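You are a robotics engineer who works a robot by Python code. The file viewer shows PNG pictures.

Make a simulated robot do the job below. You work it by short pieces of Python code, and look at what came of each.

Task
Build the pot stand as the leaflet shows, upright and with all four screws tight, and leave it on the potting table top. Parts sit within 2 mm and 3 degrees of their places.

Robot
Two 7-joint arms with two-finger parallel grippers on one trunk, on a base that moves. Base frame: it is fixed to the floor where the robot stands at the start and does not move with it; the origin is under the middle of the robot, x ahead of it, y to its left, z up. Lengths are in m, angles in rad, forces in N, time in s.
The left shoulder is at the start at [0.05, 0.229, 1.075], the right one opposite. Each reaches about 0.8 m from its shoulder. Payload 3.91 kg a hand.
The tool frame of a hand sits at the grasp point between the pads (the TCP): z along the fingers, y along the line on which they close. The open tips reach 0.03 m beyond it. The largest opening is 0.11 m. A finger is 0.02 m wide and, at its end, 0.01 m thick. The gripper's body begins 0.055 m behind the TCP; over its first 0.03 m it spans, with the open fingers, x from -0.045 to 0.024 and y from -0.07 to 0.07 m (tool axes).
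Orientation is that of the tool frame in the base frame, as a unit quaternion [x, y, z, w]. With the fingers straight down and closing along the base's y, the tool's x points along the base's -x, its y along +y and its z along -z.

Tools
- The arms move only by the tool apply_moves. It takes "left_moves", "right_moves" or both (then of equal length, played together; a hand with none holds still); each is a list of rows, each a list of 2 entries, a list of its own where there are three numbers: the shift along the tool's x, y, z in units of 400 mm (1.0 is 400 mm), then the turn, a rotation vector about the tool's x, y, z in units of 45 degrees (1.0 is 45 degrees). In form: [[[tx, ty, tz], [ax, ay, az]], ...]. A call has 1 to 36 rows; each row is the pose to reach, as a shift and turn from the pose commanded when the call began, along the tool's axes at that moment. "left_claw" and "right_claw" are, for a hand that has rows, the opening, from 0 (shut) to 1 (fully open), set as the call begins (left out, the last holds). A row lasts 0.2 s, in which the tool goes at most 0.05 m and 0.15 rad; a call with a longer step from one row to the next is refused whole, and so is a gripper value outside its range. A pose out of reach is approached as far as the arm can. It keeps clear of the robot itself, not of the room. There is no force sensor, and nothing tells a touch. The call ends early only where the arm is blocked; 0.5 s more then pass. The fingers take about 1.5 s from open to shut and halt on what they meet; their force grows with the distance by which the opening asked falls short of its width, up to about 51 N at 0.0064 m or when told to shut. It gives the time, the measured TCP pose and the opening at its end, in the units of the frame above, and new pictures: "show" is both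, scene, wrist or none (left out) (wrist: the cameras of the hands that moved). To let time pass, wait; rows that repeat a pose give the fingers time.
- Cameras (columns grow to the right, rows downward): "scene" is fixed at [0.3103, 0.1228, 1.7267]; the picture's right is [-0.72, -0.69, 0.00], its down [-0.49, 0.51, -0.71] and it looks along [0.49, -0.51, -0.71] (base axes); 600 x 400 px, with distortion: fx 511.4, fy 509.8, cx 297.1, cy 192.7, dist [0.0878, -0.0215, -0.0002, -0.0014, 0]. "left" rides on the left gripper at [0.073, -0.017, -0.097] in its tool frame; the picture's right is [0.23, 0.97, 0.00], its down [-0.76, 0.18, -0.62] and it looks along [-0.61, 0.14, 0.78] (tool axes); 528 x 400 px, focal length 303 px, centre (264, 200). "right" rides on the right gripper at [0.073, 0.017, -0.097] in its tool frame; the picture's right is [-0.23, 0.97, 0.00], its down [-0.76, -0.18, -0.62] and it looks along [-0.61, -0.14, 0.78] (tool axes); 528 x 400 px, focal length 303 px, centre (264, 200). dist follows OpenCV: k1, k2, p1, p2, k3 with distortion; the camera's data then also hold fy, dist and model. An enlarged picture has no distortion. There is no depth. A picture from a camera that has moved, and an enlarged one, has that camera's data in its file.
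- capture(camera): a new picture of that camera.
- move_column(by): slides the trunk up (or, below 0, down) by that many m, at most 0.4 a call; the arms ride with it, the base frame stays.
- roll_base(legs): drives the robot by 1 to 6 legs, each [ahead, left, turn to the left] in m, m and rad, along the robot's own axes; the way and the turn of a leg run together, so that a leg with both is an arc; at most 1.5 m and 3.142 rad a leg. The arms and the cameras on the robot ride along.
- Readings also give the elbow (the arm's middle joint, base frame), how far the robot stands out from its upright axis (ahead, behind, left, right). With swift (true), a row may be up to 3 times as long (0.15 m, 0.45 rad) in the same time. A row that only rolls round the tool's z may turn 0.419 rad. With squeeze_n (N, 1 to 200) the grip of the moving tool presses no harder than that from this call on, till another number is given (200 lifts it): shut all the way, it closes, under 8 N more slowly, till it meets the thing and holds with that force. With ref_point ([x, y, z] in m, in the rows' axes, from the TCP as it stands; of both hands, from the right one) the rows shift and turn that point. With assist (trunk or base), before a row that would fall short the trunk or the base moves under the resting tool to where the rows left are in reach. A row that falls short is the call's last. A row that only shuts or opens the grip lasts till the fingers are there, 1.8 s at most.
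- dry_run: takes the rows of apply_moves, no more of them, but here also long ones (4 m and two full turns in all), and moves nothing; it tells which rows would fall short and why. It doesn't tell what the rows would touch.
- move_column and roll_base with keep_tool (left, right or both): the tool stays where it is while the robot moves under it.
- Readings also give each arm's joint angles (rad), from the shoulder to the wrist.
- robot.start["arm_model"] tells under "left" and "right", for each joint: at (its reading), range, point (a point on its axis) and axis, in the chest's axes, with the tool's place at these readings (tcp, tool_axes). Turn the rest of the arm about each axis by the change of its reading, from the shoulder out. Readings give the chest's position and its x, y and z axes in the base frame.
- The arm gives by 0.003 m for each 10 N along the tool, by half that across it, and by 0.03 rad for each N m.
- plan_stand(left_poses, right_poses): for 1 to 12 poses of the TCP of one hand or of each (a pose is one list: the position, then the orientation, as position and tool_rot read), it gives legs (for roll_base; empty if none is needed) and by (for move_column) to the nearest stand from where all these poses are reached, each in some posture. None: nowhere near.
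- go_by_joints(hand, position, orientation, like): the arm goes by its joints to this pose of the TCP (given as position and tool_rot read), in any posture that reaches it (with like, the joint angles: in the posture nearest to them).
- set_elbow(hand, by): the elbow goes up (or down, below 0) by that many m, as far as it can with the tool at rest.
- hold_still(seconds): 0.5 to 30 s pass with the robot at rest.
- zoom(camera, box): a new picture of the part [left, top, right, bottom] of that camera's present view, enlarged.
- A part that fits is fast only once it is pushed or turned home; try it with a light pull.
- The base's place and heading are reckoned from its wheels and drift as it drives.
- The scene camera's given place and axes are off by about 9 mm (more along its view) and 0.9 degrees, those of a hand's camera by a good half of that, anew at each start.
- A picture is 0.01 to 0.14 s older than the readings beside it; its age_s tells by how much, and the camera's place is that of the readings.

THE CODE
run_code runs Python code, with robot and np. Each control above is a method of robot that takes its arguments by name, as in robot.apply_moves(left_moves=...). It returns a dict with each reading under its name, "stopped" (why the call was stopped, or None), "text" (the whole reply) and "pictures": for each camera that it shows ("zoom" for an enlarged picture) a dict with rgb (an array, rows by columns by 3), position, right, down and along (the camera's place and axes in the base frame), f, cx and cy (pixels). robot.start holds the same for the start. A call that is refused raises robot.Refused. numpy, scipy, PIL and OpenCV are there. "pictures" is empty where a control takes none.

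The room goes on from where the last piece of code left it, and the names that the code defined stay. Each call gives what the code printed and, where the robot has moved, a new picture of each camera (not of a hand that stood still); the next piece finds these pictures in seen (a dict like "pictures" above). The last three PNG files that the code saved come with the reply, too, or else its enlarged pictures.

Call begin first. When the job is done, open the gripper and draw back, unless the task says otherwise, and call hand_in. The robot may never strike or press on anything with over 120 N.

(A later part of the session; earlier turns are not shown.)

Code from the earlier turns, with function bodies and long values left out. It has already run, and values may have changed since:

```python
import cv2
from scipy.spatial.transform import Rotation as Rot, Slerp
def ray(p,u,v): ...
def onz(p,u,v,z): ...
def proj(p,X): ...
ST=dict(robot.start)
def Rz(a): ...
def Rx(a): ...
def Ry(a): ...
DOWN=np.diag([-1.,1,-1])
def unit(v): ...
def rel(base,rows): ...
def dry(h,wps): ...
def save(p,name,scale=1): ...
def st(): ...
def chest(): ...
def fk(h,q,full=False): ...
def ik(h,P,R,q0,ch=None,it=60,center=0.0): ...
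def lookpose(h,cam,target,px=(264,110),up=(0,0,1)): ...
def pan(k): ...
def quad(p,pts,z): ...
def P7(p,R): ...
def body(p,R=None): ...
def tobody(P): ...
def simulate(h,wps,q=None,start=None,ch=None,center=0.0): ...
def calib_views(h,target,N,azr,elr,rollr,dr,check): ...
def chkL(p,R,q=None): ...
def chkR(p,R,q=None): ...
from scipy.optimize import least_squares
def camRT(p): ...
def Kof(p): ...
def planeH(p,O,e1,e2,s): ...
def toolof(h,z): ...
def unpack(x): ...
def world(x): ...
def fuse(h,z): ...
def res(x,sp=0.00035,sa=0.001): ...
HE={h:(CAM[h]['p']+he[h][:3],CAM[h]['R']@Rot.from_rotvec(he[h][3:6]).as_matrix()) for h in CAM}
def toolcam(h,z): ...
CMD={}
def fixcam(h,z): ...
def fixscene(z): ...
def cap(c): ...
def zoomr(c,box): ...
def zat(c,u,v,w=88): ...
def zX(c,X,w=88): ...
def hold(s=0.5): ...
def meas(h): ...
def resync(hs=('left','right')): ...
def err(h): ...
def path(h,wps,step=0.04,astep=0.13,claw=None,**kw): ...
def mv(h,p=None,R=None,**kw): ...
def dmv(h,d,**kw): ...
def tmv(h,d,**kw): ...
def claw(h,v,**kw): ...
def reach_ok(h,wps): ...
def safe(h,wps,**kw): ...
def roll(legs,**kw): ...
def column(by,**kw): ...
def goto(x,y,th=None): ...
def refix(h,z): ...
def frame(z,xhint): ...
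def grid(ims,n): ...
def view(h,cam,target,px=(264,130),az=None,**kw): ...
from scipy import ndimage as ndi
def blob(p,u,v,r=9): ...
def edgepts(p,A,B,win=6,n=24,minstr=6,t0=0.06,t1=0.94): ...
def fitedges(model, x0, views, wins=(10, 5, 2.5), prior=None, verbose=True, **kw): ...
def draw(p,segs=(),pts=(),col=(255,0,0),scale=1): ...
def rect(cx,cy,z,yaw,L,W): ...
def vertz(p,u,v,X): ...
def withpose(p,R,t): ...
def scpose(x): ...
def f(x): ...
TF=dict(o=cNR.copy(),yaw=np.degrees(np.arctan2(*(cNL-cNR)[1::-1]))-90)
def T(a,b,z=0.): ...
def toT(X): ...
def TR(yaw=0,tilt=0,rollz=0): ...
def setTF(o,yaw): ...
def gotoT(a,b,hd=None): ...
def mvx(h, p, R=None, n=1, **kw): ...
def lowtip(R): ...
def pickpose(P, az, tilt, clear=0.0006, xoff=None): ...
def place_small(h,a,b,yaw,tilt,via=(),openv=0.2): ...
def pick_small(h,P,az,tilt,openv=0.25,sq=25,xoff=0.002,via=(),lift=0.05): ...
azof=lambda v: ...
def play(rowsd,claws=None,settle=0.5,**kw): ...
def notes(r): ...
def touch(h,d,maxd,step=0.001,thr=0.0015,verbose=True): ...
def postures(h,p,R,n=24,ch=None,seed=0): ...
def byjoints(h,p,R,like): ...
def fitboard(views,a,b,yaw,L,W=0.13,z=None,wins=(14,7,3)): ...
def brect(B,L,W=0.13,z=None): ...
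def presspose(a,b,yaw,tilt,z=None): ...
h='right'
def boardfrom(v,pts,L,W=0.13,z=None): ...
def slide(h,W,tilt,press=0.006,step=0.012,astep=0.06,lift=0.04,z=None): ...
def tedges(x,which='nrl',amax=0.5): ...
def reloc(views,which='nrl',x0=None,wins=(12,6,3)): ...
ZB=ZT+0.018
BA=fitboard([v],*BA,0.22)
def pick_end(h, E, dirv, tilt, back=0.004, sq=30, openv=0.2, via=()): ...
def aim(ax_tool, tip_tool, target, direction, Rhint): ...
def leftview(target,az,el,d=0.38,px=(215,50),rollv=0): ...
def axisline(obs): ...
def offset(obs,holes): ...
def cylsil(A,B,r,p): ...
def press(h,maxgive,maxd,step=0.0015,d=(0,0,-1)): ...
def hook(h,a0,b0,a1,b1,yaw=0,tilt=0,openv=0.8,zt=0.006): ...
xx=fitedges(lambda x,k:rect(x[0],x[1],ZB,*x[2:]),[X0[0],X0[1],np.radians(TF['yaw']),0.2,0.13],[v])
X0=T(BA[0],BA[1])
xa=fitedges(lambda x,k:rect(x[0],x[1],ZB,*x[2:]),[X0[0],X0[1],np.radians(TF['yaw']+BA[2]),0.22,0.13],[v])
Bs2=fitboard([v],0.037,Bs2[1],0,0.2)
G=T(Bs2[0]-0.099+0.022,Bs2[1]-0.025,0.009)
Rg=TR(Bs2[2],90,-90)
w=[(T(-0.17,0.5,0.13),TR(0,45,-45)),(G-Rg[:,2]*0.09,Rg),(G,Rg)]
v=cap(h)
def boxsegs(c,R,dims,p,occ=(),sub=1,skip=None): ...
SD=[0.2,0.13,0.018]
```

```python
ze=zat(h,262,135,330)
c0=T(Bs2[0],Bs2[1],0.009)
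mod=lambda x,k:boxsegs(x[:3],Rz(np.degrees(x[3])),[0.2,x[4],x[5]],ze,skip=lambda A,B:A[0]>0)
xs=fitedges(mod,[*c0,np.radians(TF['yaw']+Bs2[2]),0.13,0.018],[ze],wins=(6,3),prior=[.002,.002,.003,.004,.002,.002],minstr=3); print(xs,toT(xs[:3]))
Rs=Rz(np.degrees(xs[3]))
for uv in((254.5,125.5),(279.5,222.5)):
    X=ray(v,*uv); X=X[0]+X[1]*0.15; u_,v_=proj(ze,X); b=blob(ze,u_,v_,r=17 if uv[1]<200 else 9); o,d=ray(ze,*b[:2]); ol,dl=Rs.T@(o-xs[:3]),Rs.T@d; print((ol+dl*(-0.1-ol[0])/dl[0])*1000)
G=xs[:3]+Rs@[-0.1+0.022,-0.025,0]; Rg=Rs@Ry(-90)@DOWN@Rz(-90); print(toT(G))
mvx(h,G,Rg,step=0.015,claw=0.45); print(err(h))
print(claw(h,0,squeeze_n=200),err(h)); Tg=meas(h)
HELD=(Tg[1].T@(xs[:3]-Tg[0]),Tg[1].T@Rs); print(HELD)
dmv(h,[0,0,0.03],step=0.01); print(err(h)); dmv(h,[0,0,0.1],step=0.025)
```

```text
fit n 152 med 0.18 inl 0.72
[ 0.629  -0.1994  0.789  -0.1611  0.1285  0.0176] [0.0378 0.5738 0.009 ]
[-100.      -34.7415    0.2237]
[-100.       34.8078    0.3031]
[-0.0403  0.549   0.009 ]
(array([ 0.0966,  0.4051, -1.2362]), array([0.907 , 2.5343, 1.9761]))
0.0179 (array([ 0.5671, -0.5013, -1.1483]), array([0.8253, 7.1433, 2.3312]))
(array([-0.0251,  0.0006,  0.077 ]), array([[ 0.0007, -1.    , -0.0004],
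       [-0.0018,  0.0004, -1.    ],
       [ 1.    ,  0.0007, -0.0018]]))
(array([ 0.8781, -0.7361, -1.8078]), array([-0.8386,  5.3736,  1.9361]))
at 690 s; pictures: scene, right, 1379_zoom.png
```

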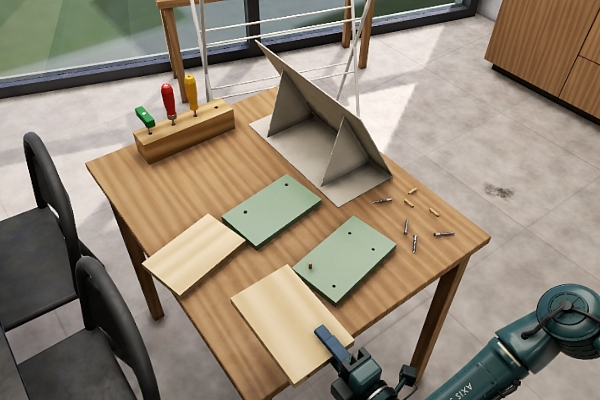

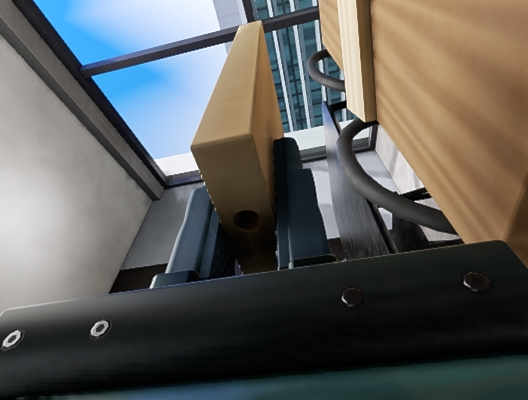

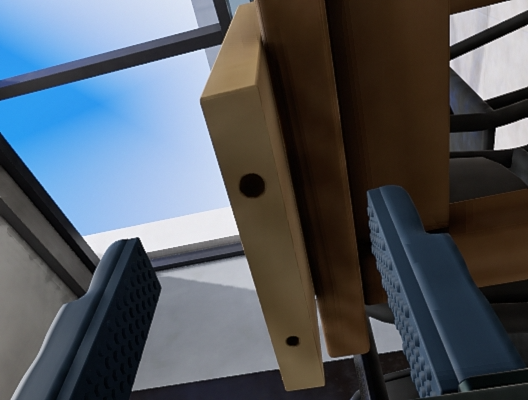

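```python
column(0.085)
w=[(T(-0.10,0.46,0.28),TR(0,45,-135)),(T(-0.12,0.40,0.30),TR(9.6,0,-180))]
print(simulate(h,w,start=CMD[h],center=0.1)); safe(h,w,step=0.03,astep=0.1); st()
gotoT(-0.34,0.46); print(err(h)); st()
```

```text
(array([ 1.7276,  0.6149, -1.7877,  1.5971,  1.6961, -1.4423, -2.351 ]), np.float64(7.099533218894989e-16), np.float64(0.5178234612054831))
left [0.3206 0.3106 1.2067] [-0.008  0.991  0.     0.13 ] 0.0305 [ 1.314  2.019 -0.958  2.197  1.785 -1.569  0.414] [-0.0008, 0.4062, 1.312]
right [ 0.4447 -0.3452  1.0815] [ 1.     0.005  0.003 -0.001] 0.0179 [ 1.943  0.545 -2.105  1.607  1.887 -1.236 -2.386] [0.2254, -0.5262, 1.3627]
base [-0.0238, -0.1071, -0.159] chest [-0.0228, -0.111, 1.2718] out [0.599, 0.295, 0.578, 0.448] t 698.4
(array([0., 0., 0.]), array([0., 0., 0.]))
left [0.5836 0.1669 1.2063] [-0.011  0.991  0.001  0.13 ] 0.0305 [ 1.314  2.019 -0.958  2.197  1.785 -1.569  0.414] [0.2621, 0.267, 1.3131]
right [ 0.7105 -0.4876  1.0802] [ 1.     0.007  0.003 -0.003] 0.0179 [ 1.941  0.545 -2.103  1.606  1.89  -1.234 -2.388] [0.4897, -0.6708, 1.3609]
base [0.2416, -0.2555, -0.157] chest [0.2431, -0.2553, 1.2718] out [0.599, 0.295, 0.578, 0.448] t 701.3
at 701 s; pictures: scene, right, left
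```

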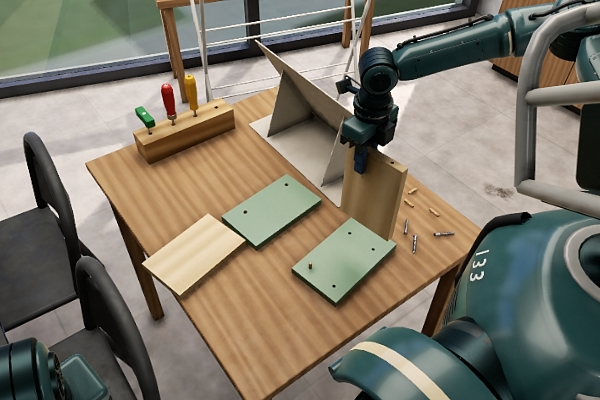

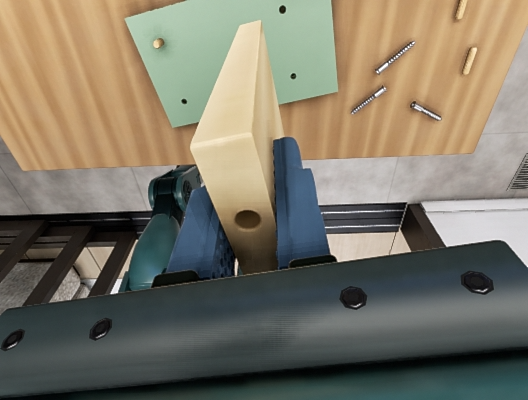

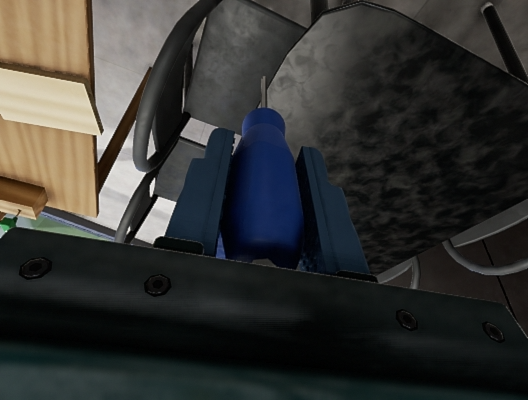

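```python
v=cap(h); BA=fitboard([v],*BA,0.22); print(BA)
def Aframe(B): return T(B[0],B[1],0.018),Rz(TF['yaw']+B[2])
RSA=np.array([[0,0,-1.],[0,1,0],[1,0,0]]).T
def toolfor(c,R,held): 
    Rt=R@held[1].T; return c-Rt@held[0],Rt
cA,RA=Aframe(BA)
p,R=toolfor(cA+RA@[0.081,0,0.1+0.018+0.008],RA@RSA,HELD); print(toT(p))
safe(h,[(p+[0,0,0.04],R)]); mvx(h,p,R,step=0.015)
HOLE=cA+RA@[0.081,-0.035,0]
pl,Rl=leftview(cA+RA@[0.081,0,0.02],-85,24,0.42,px=(200,45)); print(toT(pl),toT(pl+Rl@[0,0,0.147]),toT(pl+Rl@HE['left'][0]))
safe('left',[(T(0.08,0.78,0.36),TR(-60,30)),(pl,Rl)])
uL=zX('left',cA+RA@[0.081,0,0.02],150); uR=zat(h,255,50,150); uS=zX('scene',cA+RA@[0.081,0,0.02],110)
def heldpose(h,held):
    pm,Rm=meas(h); return pm+Rm@held[0],Rm@held[1]
cS,RS=heldpose(h,HELD); AD=[0.22,0.13,0.018]
save(grid([draw(u,boxsegs(cS,RS,SD,u)+boxsegs(cA-[0,0,0.009],RA,AD,u),[HOLE+[0,0,0.018],cS+RS@[0.1,-0.035,0]]) for u in(uL,uR,uS)],3),'a'); st()
```

```text
fit n 58 med 0.15 inl 0.98
[ 0.155   0.3325 99.956 ]
[0.1656 0.4173 0.221 ]
[0.1432 0.6772 0.2123] [0.177  0.5633 0.1258] [0.1074 0.7953 0.2085]
left [ 0.7508 -0.1126  0.9952] [ 0.656  0.603 -0.259  0.373] 0.0305 [ 0.901  1.11  -1.218  1.662  2.155 -0.778 -1.445] [0.4918, 0.2104, 1.1797]
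right [ 0.7305 -0.3738  1.0009] [1.    0.006 0.    0.   ] 0.0179 [ 1.74   0.201 -2.091  1.386  1.843 -1.136 -2.231] [0.5513, -0.5823, 1.3131]
base [0.2416, -0.2555, -0.157] chest [0.2422, -0.2554, 1.271] out [0.603, 0.295, 0.564, 0.345] t 710.1
at 710 s; pictures: scene, right, left, a.png
```

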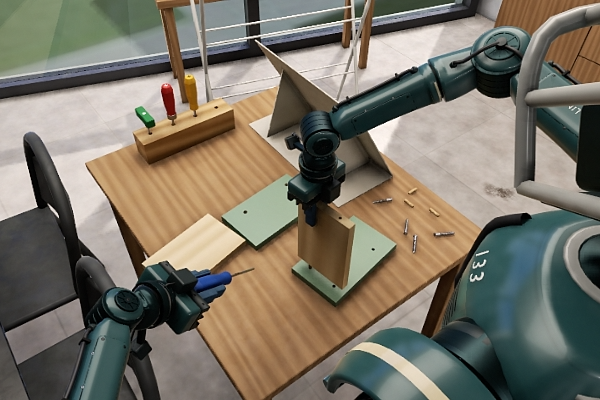

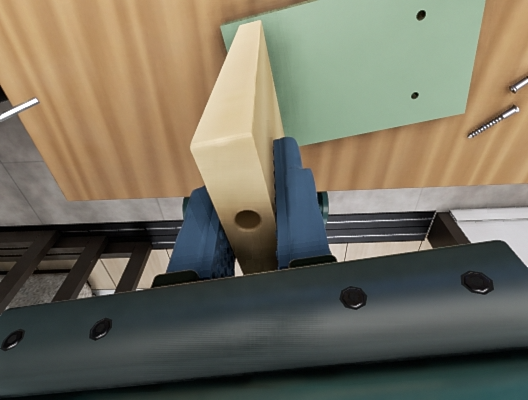

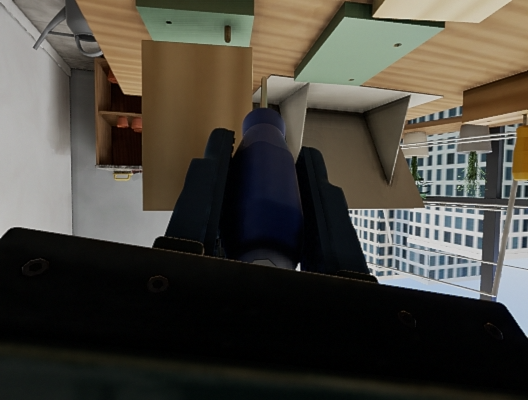

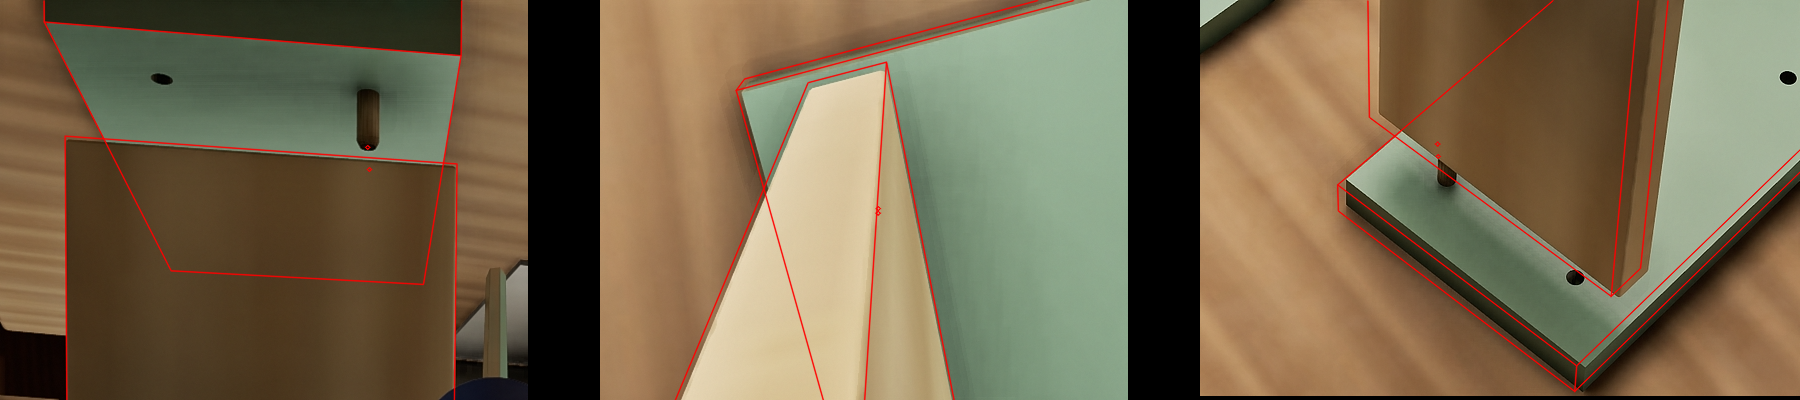

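```python
def rayhits(o,X,c,R,dims,eps=0.0012):
    ol=R.T@(o-c); D=(X-c)@R-ol; d=np.array(dims)/2-eps*0.3
    with np.errstate(divide='ignore',invalid='ignore'):
        t1=(-d-ol)/D; t2=(d-ol)/D
    tn=np.minimum(t1,t2).max(1); tf=np.maximum(t1,t2).min(1); L=np.linalg.norm(D,axis=1)
    return (tn<tf)&(tn<1-eps/L)&(tf>0)
def edgesearch(p,uv,nn,win,minstr=4):
    im=p.get('_f')
    if im is None: im=p['_f']=cv2.GaussianBlur(p['rgb'].astype(np.float32),(0,0),0.8)
    s=np.arange(-win-1,win+1.01,0.25); dd=np.c_[nn[:,1],-nn[:,0]]; pr=0
    for k in(-1.5,0,1.5):
        q=(uv+k*dd)[:,None,:]+s[None,:,None]*nn[:,None,:]
        pr=pr+np.stack([ndi.map_coordinates(im[:,:,c],[q[...,1],q[...,0]],order=1,mode='nearest') for c in range(3)],-1)/3
    g=np.linalg.norm(pr[:,8:]-pr[:,:-8],axis=2)/2; ss=s[4:-4]; i=np.argmax(g*(1-0.3*(ss/win)**2),1); gm=g[np.arange(len(g)),i]
    w=np.clip(g-0.6*gm[:,None],0,None)*(np.abs(np.arange(len(ss))[None]-i[:,None])<=5)
    off=(w@ss)/np.maximum(w.sum(1),1e-9); ok=(gm>minstr)&(i>0)&(i<len(ss)-1)
    return uv+nn*off[:,None],ok
def gripboxes(h):
    pm,Rm=meas(h); w=ST[h+'_grip_width']
    return [(pm+Rm@[0,s*(w/2+0.008),-0.012],Rm,[0.024,0.02,0.088]) for s in(-1,1)]+[(pm+Rm@[-0.01,0,-0.12],Rm,[0.08,0.14,0.132])]
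def jointfit(objs,views,vsig=None,wins=(12,6,3),occ=(),spacing=0.004,show=None,verbose=True):
    # objs: dicts c,R,dims,sig(6: world translation, world rotation)
    no,nv=len(objs),len(views); x=np.zeros(6*(no+nv))
    if vsig is None: vsig=[[0.001]*3+[0.002]*3 if 'T' in p else [0.004]*3+[0.003]*3 for p in views]
    sig=np.maximum(np.concatenate([o['sig'] for o in objs]+list(vsig)),1e-7)
    cen=np.mean([o['c'] for o in objs],0)
    def state(x):
        O=[(o['c']+x[6*i:6*i+3],Rot.from_rotvec(x[6*i+3:6*i+6]).as_matrix()@o['R']) for i,o in enumerate(objs)]; V=[]
        for k,p in enumerate(views):
            d=x[6*(no+k):6*(no+k+1)]; R,t=camRT(p); Q=Rot.from_rotvec(d[3:]).as_matrix(); V.append(withpose(p,Q@R,cen+Q@(t-cen)+d[:3]))
        return O,V
    for win in wins:
        O,V=state(x); E=[]
        for k,p in enumerate(V):
            H,W=p['rgb'].shape[:2]
            for i,o in enumerate(objs):
                c,R=O[i]; Xs=[];Ds=[]
                for A,B in boxsegs(c,R,o['dims'],p,skip=o.get('skip')):
                    L=np.linalg.norm(B-A); n=max(3,int(L/spacing)); t=np.linspace(0.003/L,1-0.003/L,n); Xs.append(A+(B-A)*t[:,None]); Ds.append(np.tile(unit(B-A),(n,1)))
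                if not Xs: continue
                X=np.vstack(Xs);D=np.vstack(Ds); m=(X-p['position'])@p['along']>0.03; X,D=X[m],D[m]
                if not len(X): continue
                uv=proj(p,X); m=(uv[:,0]>win+2)&(uv[:,0]<W-win-3)&(uv[:,1]>win+2)&(uv[:,1]<H-win-3)
                for j,o2 in enumerate(objs):
                    if j!=i: m&=~rayhits(p['position'],X,*O[j],o2['dims'])
                for b in occ: m&=~rayhits(p['position'],X,*b)
                X,D,uv=X[m],D[m],uv[m]
                if not len(X): continue
                tg=proj(p,X+D*0.001)-uv; tg/=np.linalg.norm(tg,axis=1)[:,None]; nn=np.c_[-tg[:,1],tg[:,0]]
                q,ok=edgesearch(views[k],uv,nn,win)
                if ok.any(): E.append((k,i,(X[ok]-c)@R,q[ok],nn[ok]))
        def f(x):
            O,V=state(x)
            r=np.concatenate([((proj(V[k],O[i][0]+Xl@O[i][1].T)-q)*nn).sum(1) for k,i,Xl,q,nn in E])
            s=max(0.7,win/4); r=np.sign(r)*s*np.sqrt(np.log1p((r/s)**2))
            return np.r_[r/1.5,x/sig]
        s=least_squares(f,x,x_scale=sig,max_nfev=12); x=s.x
    O,V=state(x); r=np.abs(s.fun[:-len(x)])*1.5
    if verbose: print('joint n',len(r),'med',round(float(np.median(r)),2),'inl',round(float(np.mean(r<0.8)),2))
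    if show:
        ims=[]
        for k,p in enumerate(V):
            im=np.ascontiguousarray(p['rgb']).copy()
            for kk,i,Xl,q,nn in E:
                if kk==k:
                    for u in proj(p,O[i][0]+Xl@O[i][1].T): cv2.circle(im,tuple(np.round(u*16).astype(int).tolist()),12,[(255,0,0),(0,0,255),(255,0,255),(0,255,255)][i%4],-1,cv2.LINE_AA,4)
            ims.append(im)
        save(grid(ims,min(3,len(ims))),show)
    return O,V
SD=[0.199,0.129,0.018]
uR2=zat(h,264,110,290); uL2=cap('left')
objs=[dict(c=cA-[0,0,0.009],R=RA,dims=AD,sig=[0]*6),dict(c=cS,R=RS,dims=SD,sig=[0.003]*3+[0.01]*3)]
O,V=jointfit(objs,[uL,uR,uS,uR2,uL2],occ=gripboxes(h),show='a')
def relS(O,x0):
    cA_,RA_=O[0]; cS_,RS_=O[1]
    hole=RA_.T@(cS_+RS_@[SD[0]/2,-0.035,0]-cA_)-[x0,-0.035,0.009]; rv=Rot.from_matrix(RA_.T@RS_@RSA.T).as_rotvec()
    print('hole offset (A axes, mm)',hole*1000,'rot deg',np.degrees(rv)); return RA_@hole,RA_@rv
dh,rv=relS(O,0.081)
```

```text
joint n 986 med 0.22 inl 0.89
hole offset (A axes, mm) [ 0.9955 -0.1642 26.802 ] rot deg [-0.2392  0.1174  0.1715]
at 710 s; pictures: a.png
```

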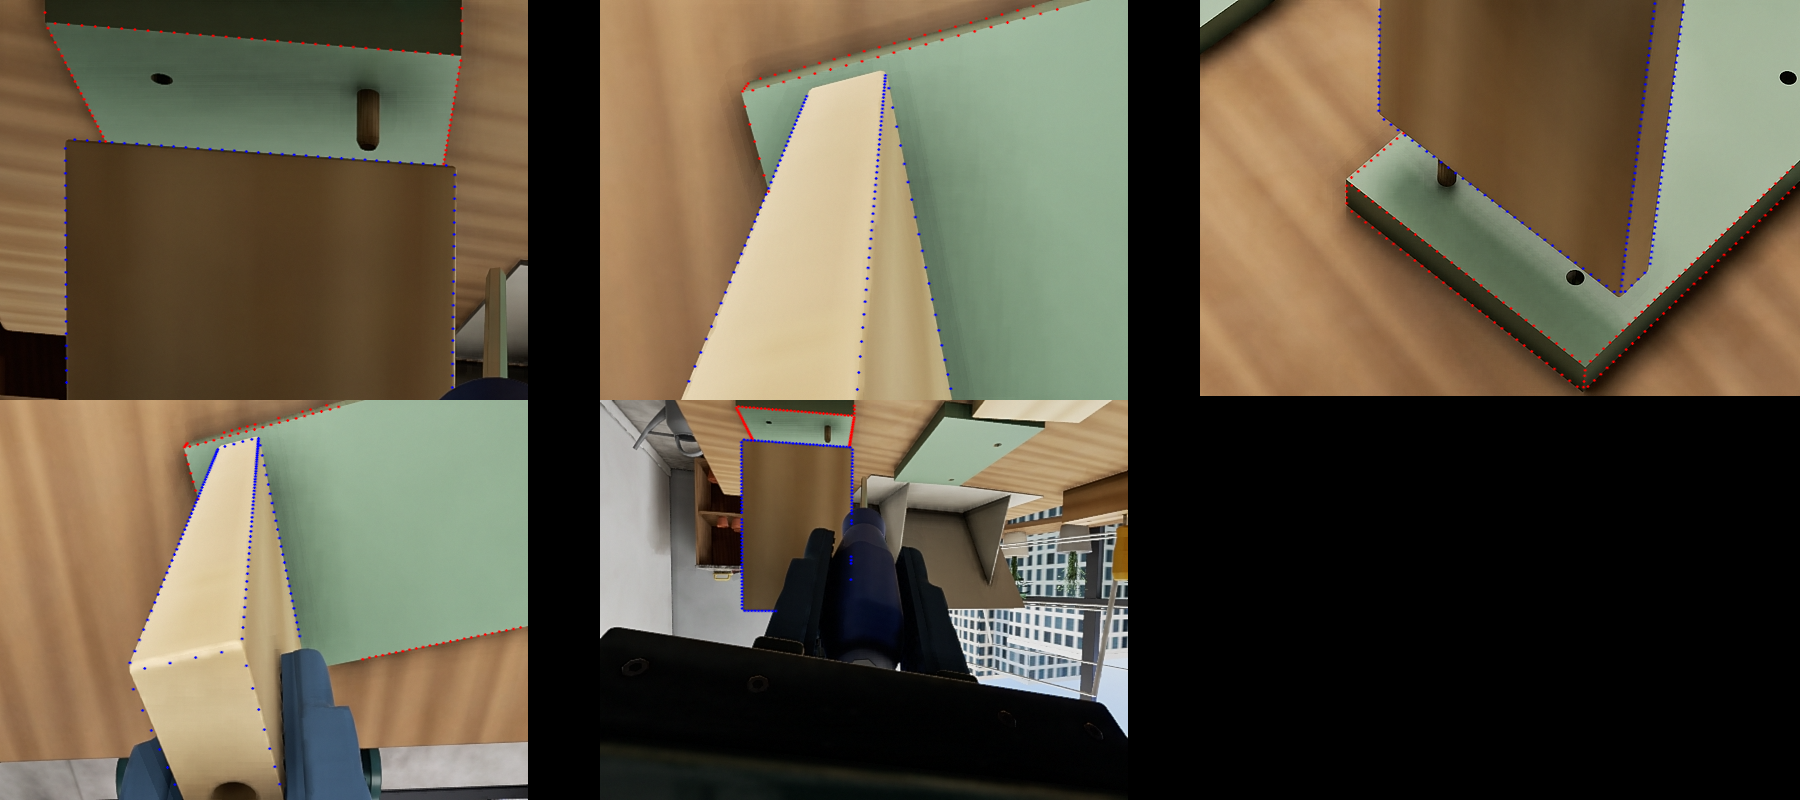

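```python
SD=[0.199,0.129,0.0174]
def rotabout(h,P,rv,d=(0,0,0)):
    Q=Rot.from_rotvec(rv).as_matrix(); p,R=CMD[h]; return np.array(P)+Q@(p-P)+np.array(d),Q@R
def shelfcheck(x0,show='a'):
    X=cA+RA@[x0,0,0.015]
    vs=[zX('left',X,150),zat(h,255,50,150),zX('scene',X,110),zat(h,264,110,290),cap('left')]
    c,R=heldpose(h,HELD)
    O,V=jointfit([dict(c=cA-[0,0,0.009],R=RA,dims=AD,sig=[0]*6),dict(c=c,R=R,dims=SD,sig=[0.003]*3+[0.01]*3)],vs,occ=gripboxes(h))
    if show: save(grid([vs[0],vs[2]],2),show)
    return relS(O,x0)
mv(h,*rotabout(h,HOLE+[0,0,0.026],-rv,[-dh[0],-dh[1],-0.006]))
dh,rv=shelfcheck(0.081); print(err(h))
```

```text
joint n 981 med 0.21 inl 0.9
hole offset (A axes, mm) [ 0.5923 -1.3809 20.8779] rot deg [-0.1197  0.045   0.0002]
(array([-1.5804,  0.868 ,  0.2612]), array([-0.8782, -5.6561, -2.9035]))
at 711 s; pictures: scene, right, a.png
```

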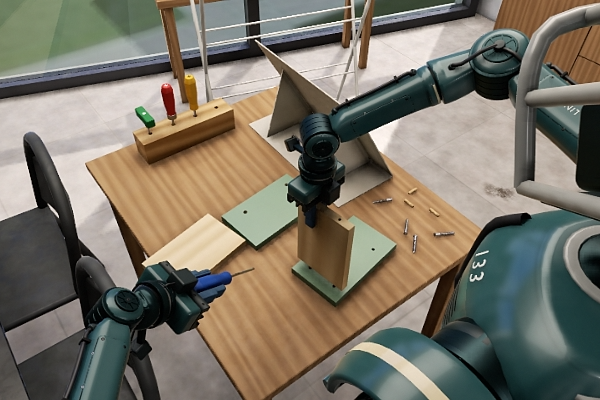

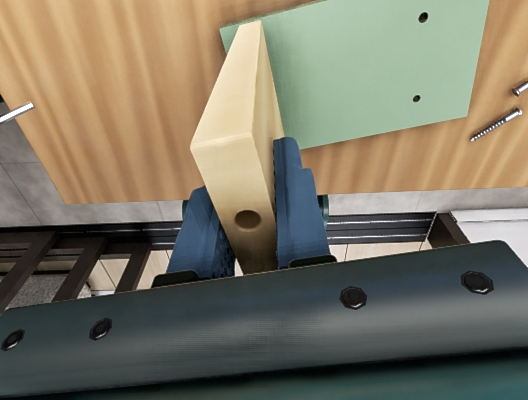

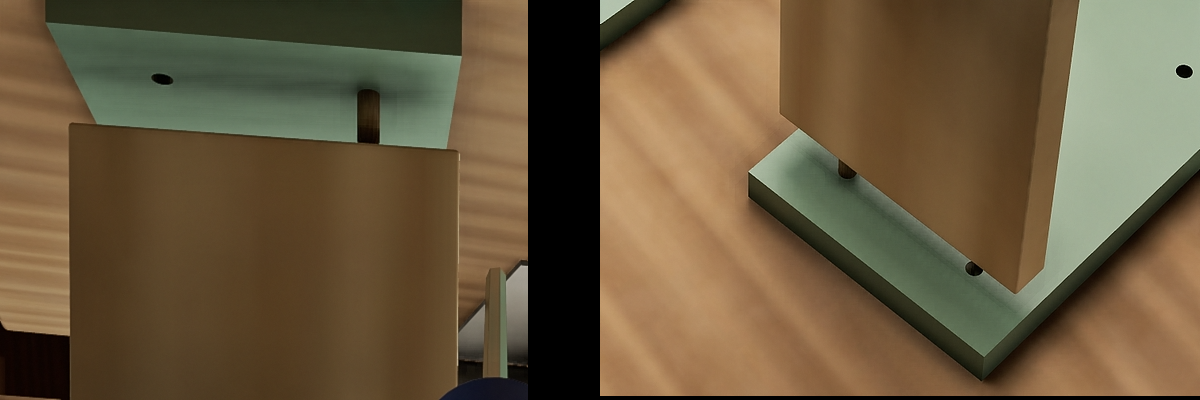

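```python
for i in range(4):
    dmv(h,[-dh[0]*0.9,-dh[1]*0.9,-0.0005]); dh,rv=shelfcheck(0.081,None)
    if np.hypot(*dh[:2])<0.0004: break
log=press(h,0.005,0.012,step=0.0015)
dh,rv=shelfcheck(0.081); print(err(h))
```

```text
joint n 993 med 0.19 inl 0.89
hole offset (A axes, mm) [-0.9344 -0.3177 20.9048] rot deg [-0.1259  0.0213  0.0074]
joint n 979 med 0.19 inl 0.9
hole offset (A axes, mm) [-0.1736 -0.1305 19.706 ] rot deg [-0.1285  0.0484  0.0238]
travel,give [(1.0, 0.5), (3.1, -0.1), (4.3, 0.2), (4.4, 1.6), (5.7, 1.8), (6.6, 2.4), (7.1, 3.4), (7.7, 4.3)]
joint n 973 med 0.19 inl 0.9
hole offset (A axes, mm) [-0.1725 -0.1088 11.9106] rot deg [-0.1919  0.1206 -0.0266]
(array([-1.531 ,  0.4945,  4.5856]), array([-2.2148, -7.0827, -2.2086]))
at 721 s; pictures: scene, right, a.png
```

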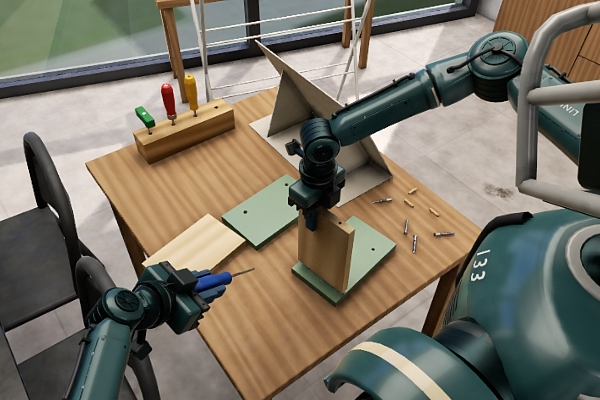

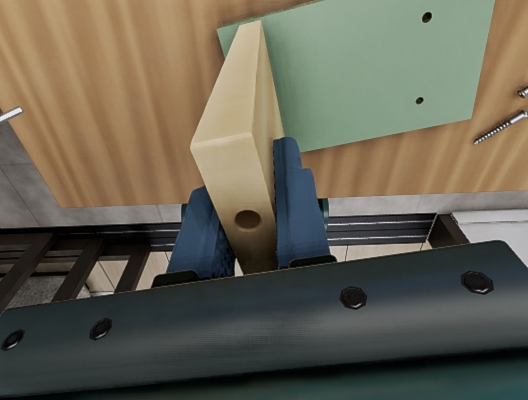

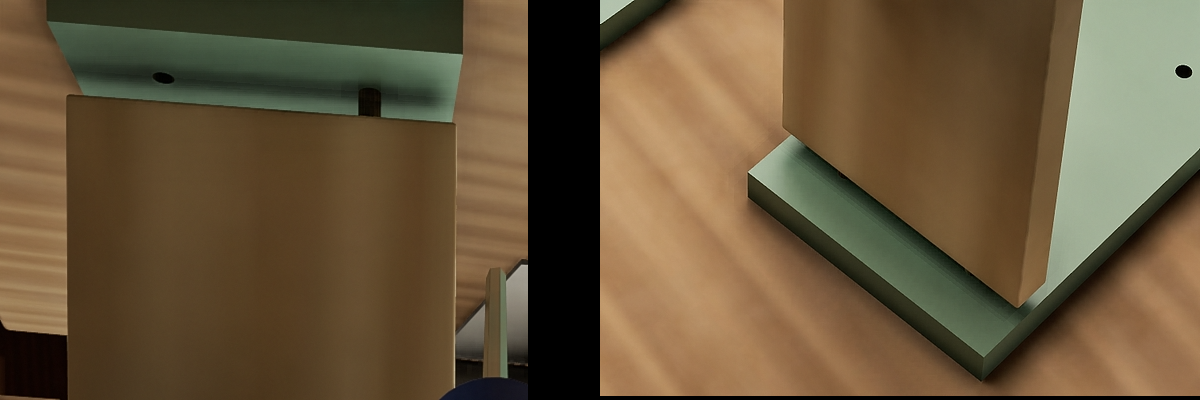

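```python
log=press(h,0.011,0.026,step=0.002)
dh,rv=shelfcheck(0.081); print(err(h),ST['right_grip_width'])
```

```text
travel,give [(0.3, 1.7), (1.4, 2.6), (2.4, 3.6), (3.3, 4.7), (4.0, 6.0), (5.2, 6.8), (6.3, 7.7), (6.7, 9.3), (8.0, 10.0), (8.3, 11.7)]
joint n 962 med 0.21 inl 0.89
hole offset (A axes, mm) [-0.1594 -0.1624  4.0581] rot deg [-0.1179  0.1848 -0.0206]
(array([-0.9575,  0.4546, 16.3051]), array([-4.016 , -5.3244, -3.1182])) 0.0179
at 730 s; pictures: scene, right, a.png
```

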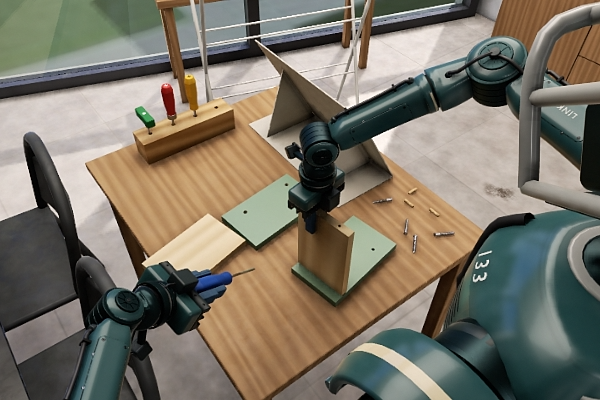

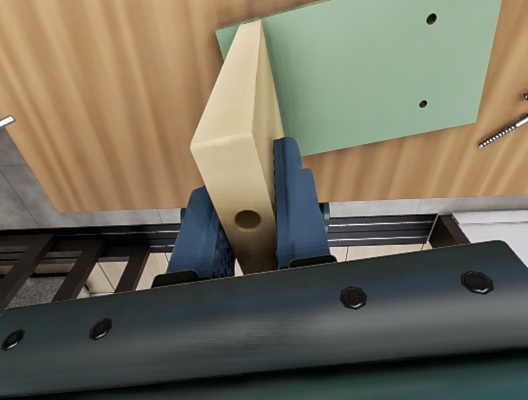

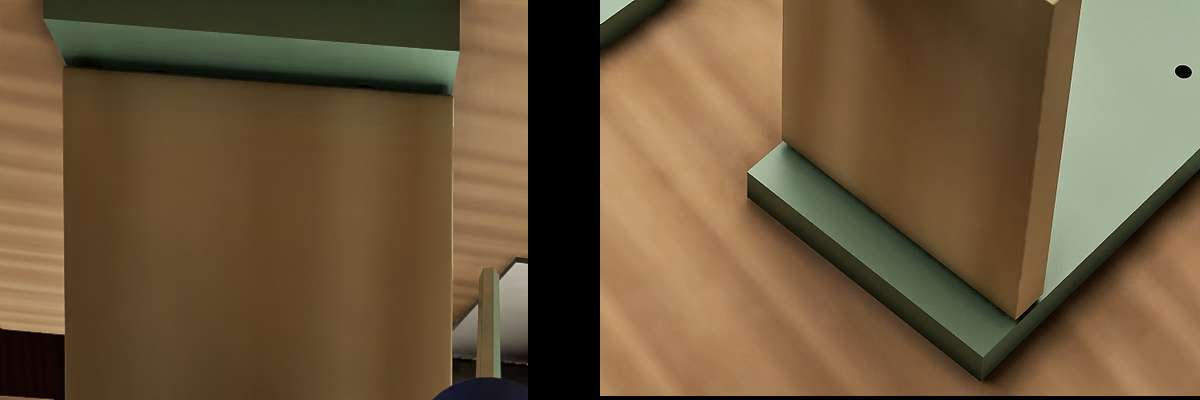

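```python
log=press(h,0.008,0.014,step=0.0015)
dh,rv=shelfcheck(0.081); print(err(h),ST['right_grip_width'])
```

```text
travel,give [(0.4, 1.1), (1.3, 1.7), (2.0, 2.5), (2.6, 3.4), (2.8, 4.7), (2.8, 6.2), (3.0, 7.5), (4.5, 7.5), (6.7, 6.8), (7.5, 7.5)]
joint n 835 med 0.27 inl 0.85
hole offset (A axes, mm) [ 0.072  -0.273  -0.4932] rot deg [-0.154   0.2713 -0.8826]
(array([ 0.1908,  1.071 , 23.8363]), array([ -2.8098, -12.3079,  -5.332 ])) 0.0178
at 740 s; pictures: scene, right, a.png
```

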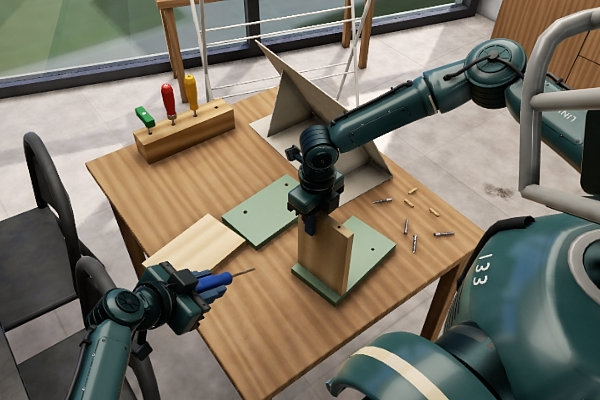

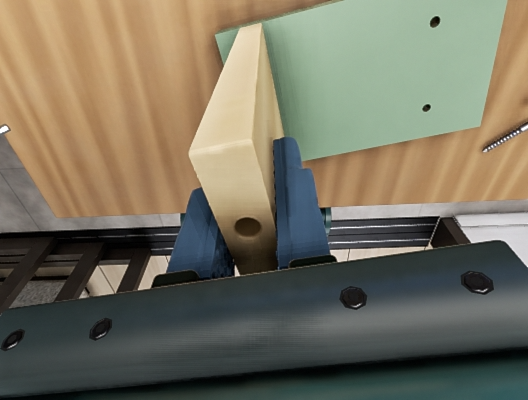

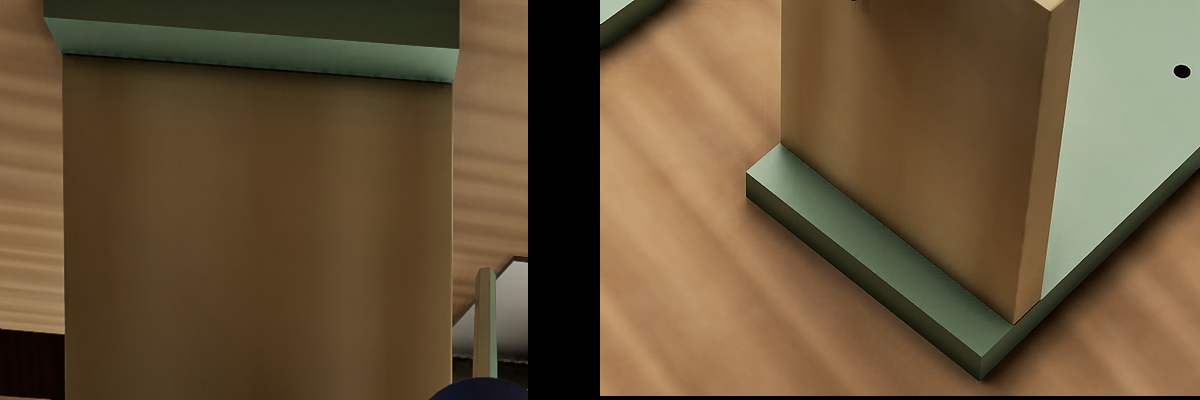

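```python
dmv(h,[0,0,0.023],step=0.006); print(err(h)); claw(h,0.45); dmv(h,[0,0,0.07],step=0.02)
def asmfit(views,cA,RA,shelves,occ=(),show='a',extra=(),sigA=[0.003]*3+[0.01]*3,wins=(12,6,3),vsig=None):
    objs=[dict(c=cA-RA@[0,0,0.009],R=RA,dims=AD,sig=sigA)]+[dict(c=cA+RA@[x0,0,0.1],R=RA@RSA,dims=SD,sig=list(np.maximum(sigA[:3],0.002))+list(np.maximum(sigA[3:],0.02))) for x0 in shelves]+list(extra)
    O,V=jointfit(objs,views,occ=occ,show=show,wins=wins,vsig=vsig)
    for i,x0 in enumerate(shelves): relS([O[0],O[i+1]],x0)
    return O[0][0]+O[0][1]@[0,0,0.009],O[0][1],O,V
X=cA+RA@[0.081,0,0.015]
safe(h,[(T(0.2,0.36,0.30),TR(10,0,-180))],claw=1)
vs=[zX('left',X,150),zX('scene',X+[0,0,0.05],150),zX(h,X+[0,0,0.1],250)]
c2,R2,O,V=asmfit(vs,cA,RA,[0.081],occ=gripboxes(h),sigA=[0.002,0.002,0,0,0,0.01])
```

```text
(array([-0.4283,  0.5297,  1.8096]), array([  0.2299, -11.5067,  -2.0884]))
joint n 846 med 0.25 inl 0.98
hole offset (A axes, mm) [0.2055 0.2684 0.2629] rot deg [-0.3093 -0.0649 -0.2703]
at 746 s; pictures: scene, right, a.png
```

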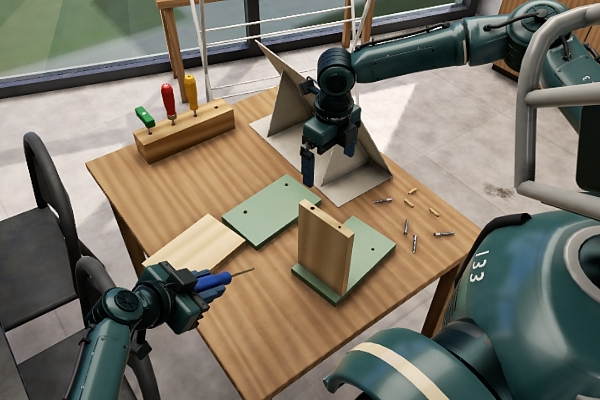

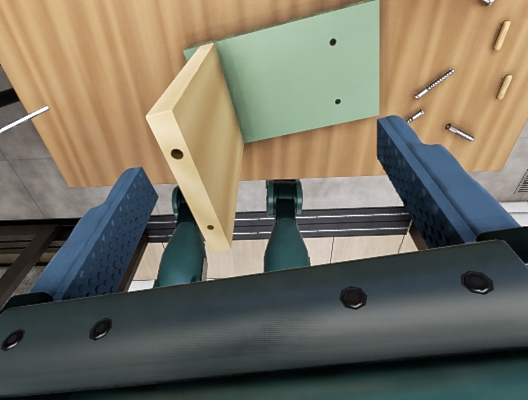

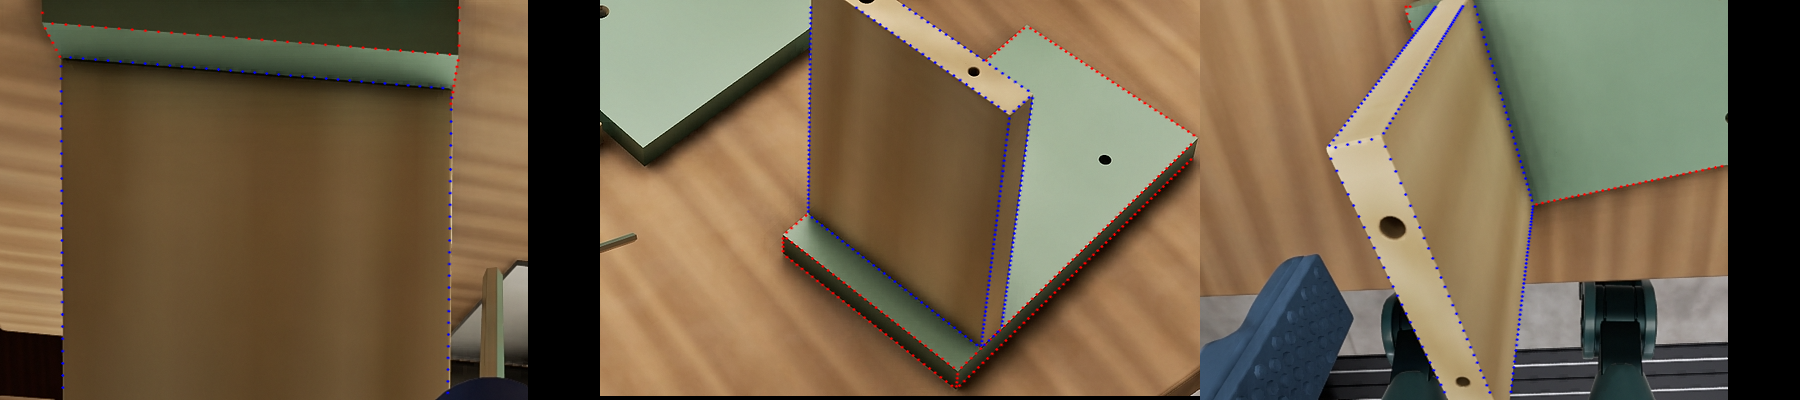

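```python
cA,RA=c2,R2
def parkleft(): safe('left',[(body([0.36,0.38,1.17]),Rz(np.degrees(ST['robot x, y, heading'][2])-30)@Ry(-25)@DOWN),body([0.27,0.42,1.17],Rz(0)@Ry(-15)@DOWN)])
parkleft()
safe(h,[(T(0.08,0.30,0.32),TR(10,20,-180))])
gotoT(-0.43,0.56)
GT=np.array([[0,0,1.],[-1,0,0],[0,-1,0]]).T   # tool axes in A axes
def tiptraj(cA,RA,x0,steps):
    # steps: (angle deg, shift world xy, yaw deg about the shelf root)
    piv=cA+RA@[x0,-0.065,-0.018]; out=[]
    for th,sh,yw in steps:
        Q=Rz(yw)@Rot.from_rotvec(RA[:,0]*np.radians(th)).as_matrix()
        out.append((piv+np.r_[sh,0]+Q@(cA-piv),Q@RA))
    return out
gA=np.array([0.081,0.045,0.075]); tool=lambda f:(f[0]+f[1]@gA,f[1]@GT)
pg,Rg=tool((cA,RA)); print(toT(pg))
sh=(T(0.085,0.46)-(cA+RA@[0.081,-0.065,-0.018]))[:2]
steps=[(t,sh*0,0) for t in range(0,61,6)]+[(60+2*k,sh*k/8,0) for k in range(1,9)]+[(t,sh,0) for t in(80,84,87,90)]
F=tiptraj(cA,RA,0.081,steps); w=[(T(-0.02,0.38,0.24),TR(10,55,-180)),(pg-Rg[:,2]*0.075,Rg)]+[tool(f) for f in F]
print(reach_ok(h,w),simulate(h,w,start=CMD[h],center=0.1)); print([toT(f[0]+f[1]@[0.081,-0.065,0.2]) for f in F[8::3]])
```

```text
[0.0963 0.4045 0.093 ]
(True, 'every row is in reach') (array([ 1.2536, -0.0195, -1.6452,  0.4413,  1.4921, -1.2559, -2.8248]), np.float64(2.6006210936642553e-13), np.float64(0.07112669027670293))
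[array([0.3643, 0.4513, 0.1459]), array([0.3793, 0.4611, 0.1023]), array([0.344 , 0.4765, 0.0817]), array([0.3064, 0.4914, 0.0601]), array([0.2986, 0.4973, 0.0228])]
at 754 s; pictures: scene, right, left
```

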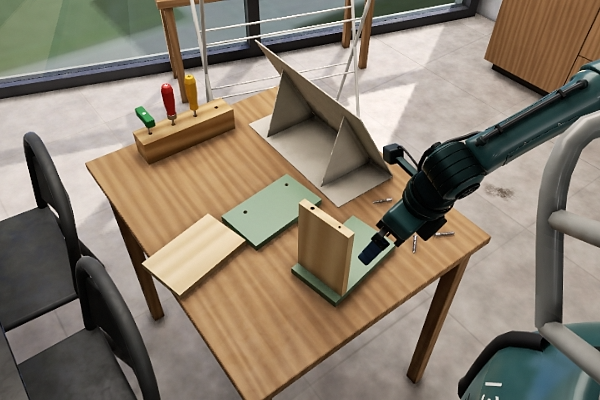

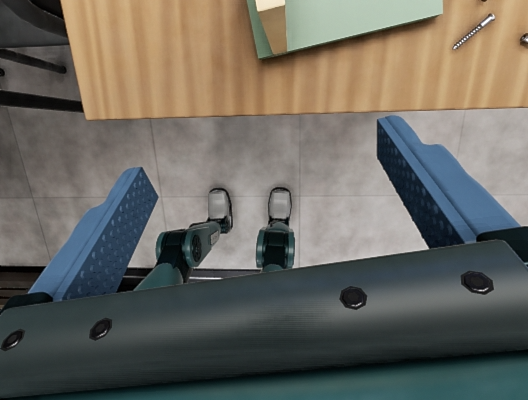

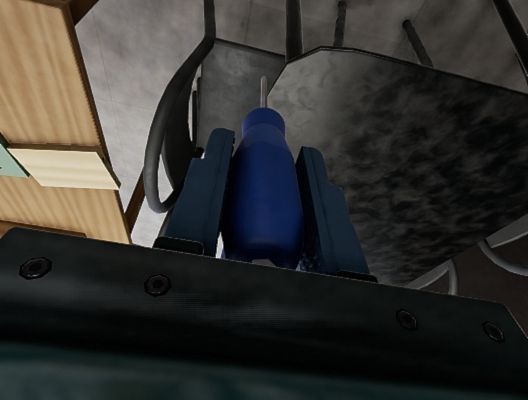

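```python
Sx=cap('scene'); print('gB',[toT(onz(Sx,u,w,ZB))[:2] for u,w in[(220,216),(286,174),(321,198),(254,244)]],'s1',[toT(onz(Sx,u,w,ZB))[:2] for u,w in[(246,239),(180,294)]])
column(-0.07); gotoT(-0.41,0.56)
safe(h,[(T(-0.02,0.38,0.22),TR(10,55,-180)),(pg-Rg[:,2]*0.08,Rg)],claw=0.5); mvx(h,pg-Rg[:,2]*0.07,Rg)
vs=[cap(h),zX('scene',cA+[0,0,0.07],170)]
c2,R2,O,V=asmfit(vs,cA,RA,[0.081],occ=gripboxes(h),sigA=[0.005,0.005,0,0,0,0.01],vsig=[[0.0003]*3+[0.001]*3,[0.008]*3+[0.005]*3]); print((c2-cA)*1000,np.degrees(Rot.from_matrix(R2@RA.T).as_rotvec())); st()
```

```text
gB [array([0.4374, 0.4934]), array([0.464 , 0.2711]), array([0.3346, 0.2537]), array([0.3103, 0.4763])] s1 [array([0.3348, 0.4829]), array([0.29  , 0.6798])]
Traceback (most recent call last):
  File "code97", line 4, in <module>
    safe(h,[(T(-0.02,0.38,0.22),TR(10,55,-180)),(pg-Rg[:,2]*0.08,Rg)],claw=0.5); mvx(h,pg-Rg[:,2]*0.07,Rg)
    ~~~~^^^^^^^^^^^^^^^^^^^^^^^^^^^^^^^^^^^^^^^^^^^^^^^^^^^^^^^^^^^^^^^^^^^^^^^
  File "code29", line 62, in safe
    if not ok: raise RuntimeError(t)
               ^^^^^^^^^^^^^^^^^^^^^
RuntimeError: right hand would fall short: row 1, 2 (row 1: joint 4 at its end (1 is at the shoulder); short by 0.014 m and 0.192 rad; another posture of the arm reaches the last pose; with assist the robot looks for a place from which the rows are in reach)
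at 758 s; pictures: scene, right, left
```

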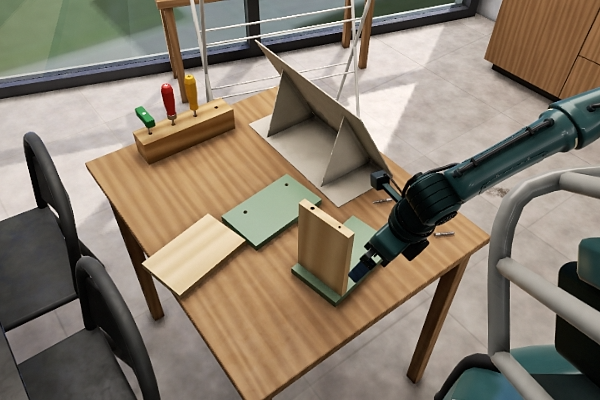

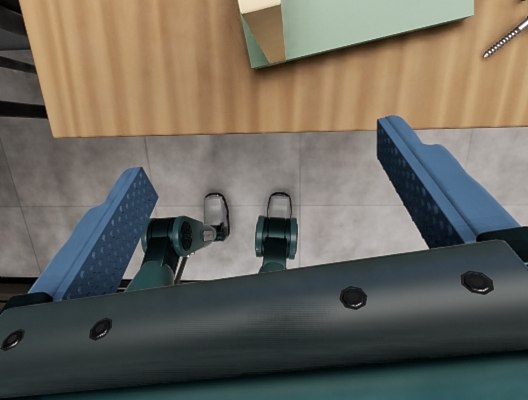

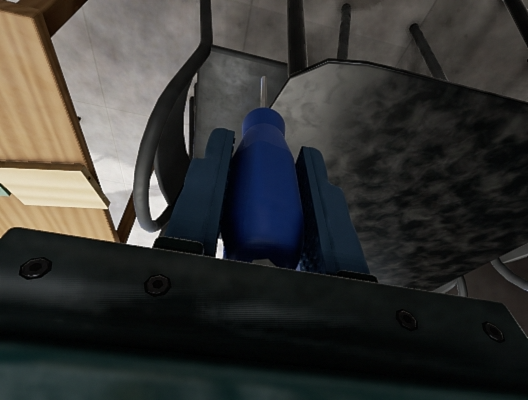

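```python
claw(h,0.5)
safe(h,[(T(-0.01,0.385,0.16),TR(10,30,-180)),(T(0.0,0.385,0.11),TR(10,65,-180)),(pg-Rg[:,2]*0.08,Rg)]); mvx(h,pg-Rg[:,2]*0.07,Rg)
vs=[cap(h),zX('scene',cA+[0,0,0.07],170)]
c2,R2,O,V=asmfit(vs,cA,RA,[0.081],occ=gripboxes(h),sigA=[0.005,0.005,0,0,0,0.01],vsig=[[0.0003]*3+[0.001]*3,[0.008]*3+[0.005]*3]); print((c2-cA)*1000,np.degrees(Rot.from_matrix(R2@RA.T).as_rotvec())); st()
```

```text
joint n 608 med 0.22 inl 0.96
hole offset (A axes, mm) [ 0.0869  0.0244 -0.1588] rot deg [-0.7726 -0.1521 -0.2061]
[ 1.4181  1.1329 -0.    ] [ 0.     -0.      0.1572]
left [0.5152 0.229  1.0996] [ 0.078  0.988 -0.007  0.131] 0.0305 [ 1.243  2.021 -1.007  2.367  1.756 -1.412  0.398] [0.2003, 0.3763, 1.2538]
right [ 0.5908 -0.3775  0.8737] [ 0.706  0.007  0.708 -0.005] 0.0546 [ 0.984  0.773 -2.128  1.897 -0.997 -1.436 -0.923] [0.3549, -0.6075, 1.0673]
base [0.1833, -0.1428, -0.151] chest [0.1841, -0.1418, 1.2043] out [0.475, 0.295, 0.582, 0.505] t 764.3
at 764 s; pictures: scene, right, a.png
```

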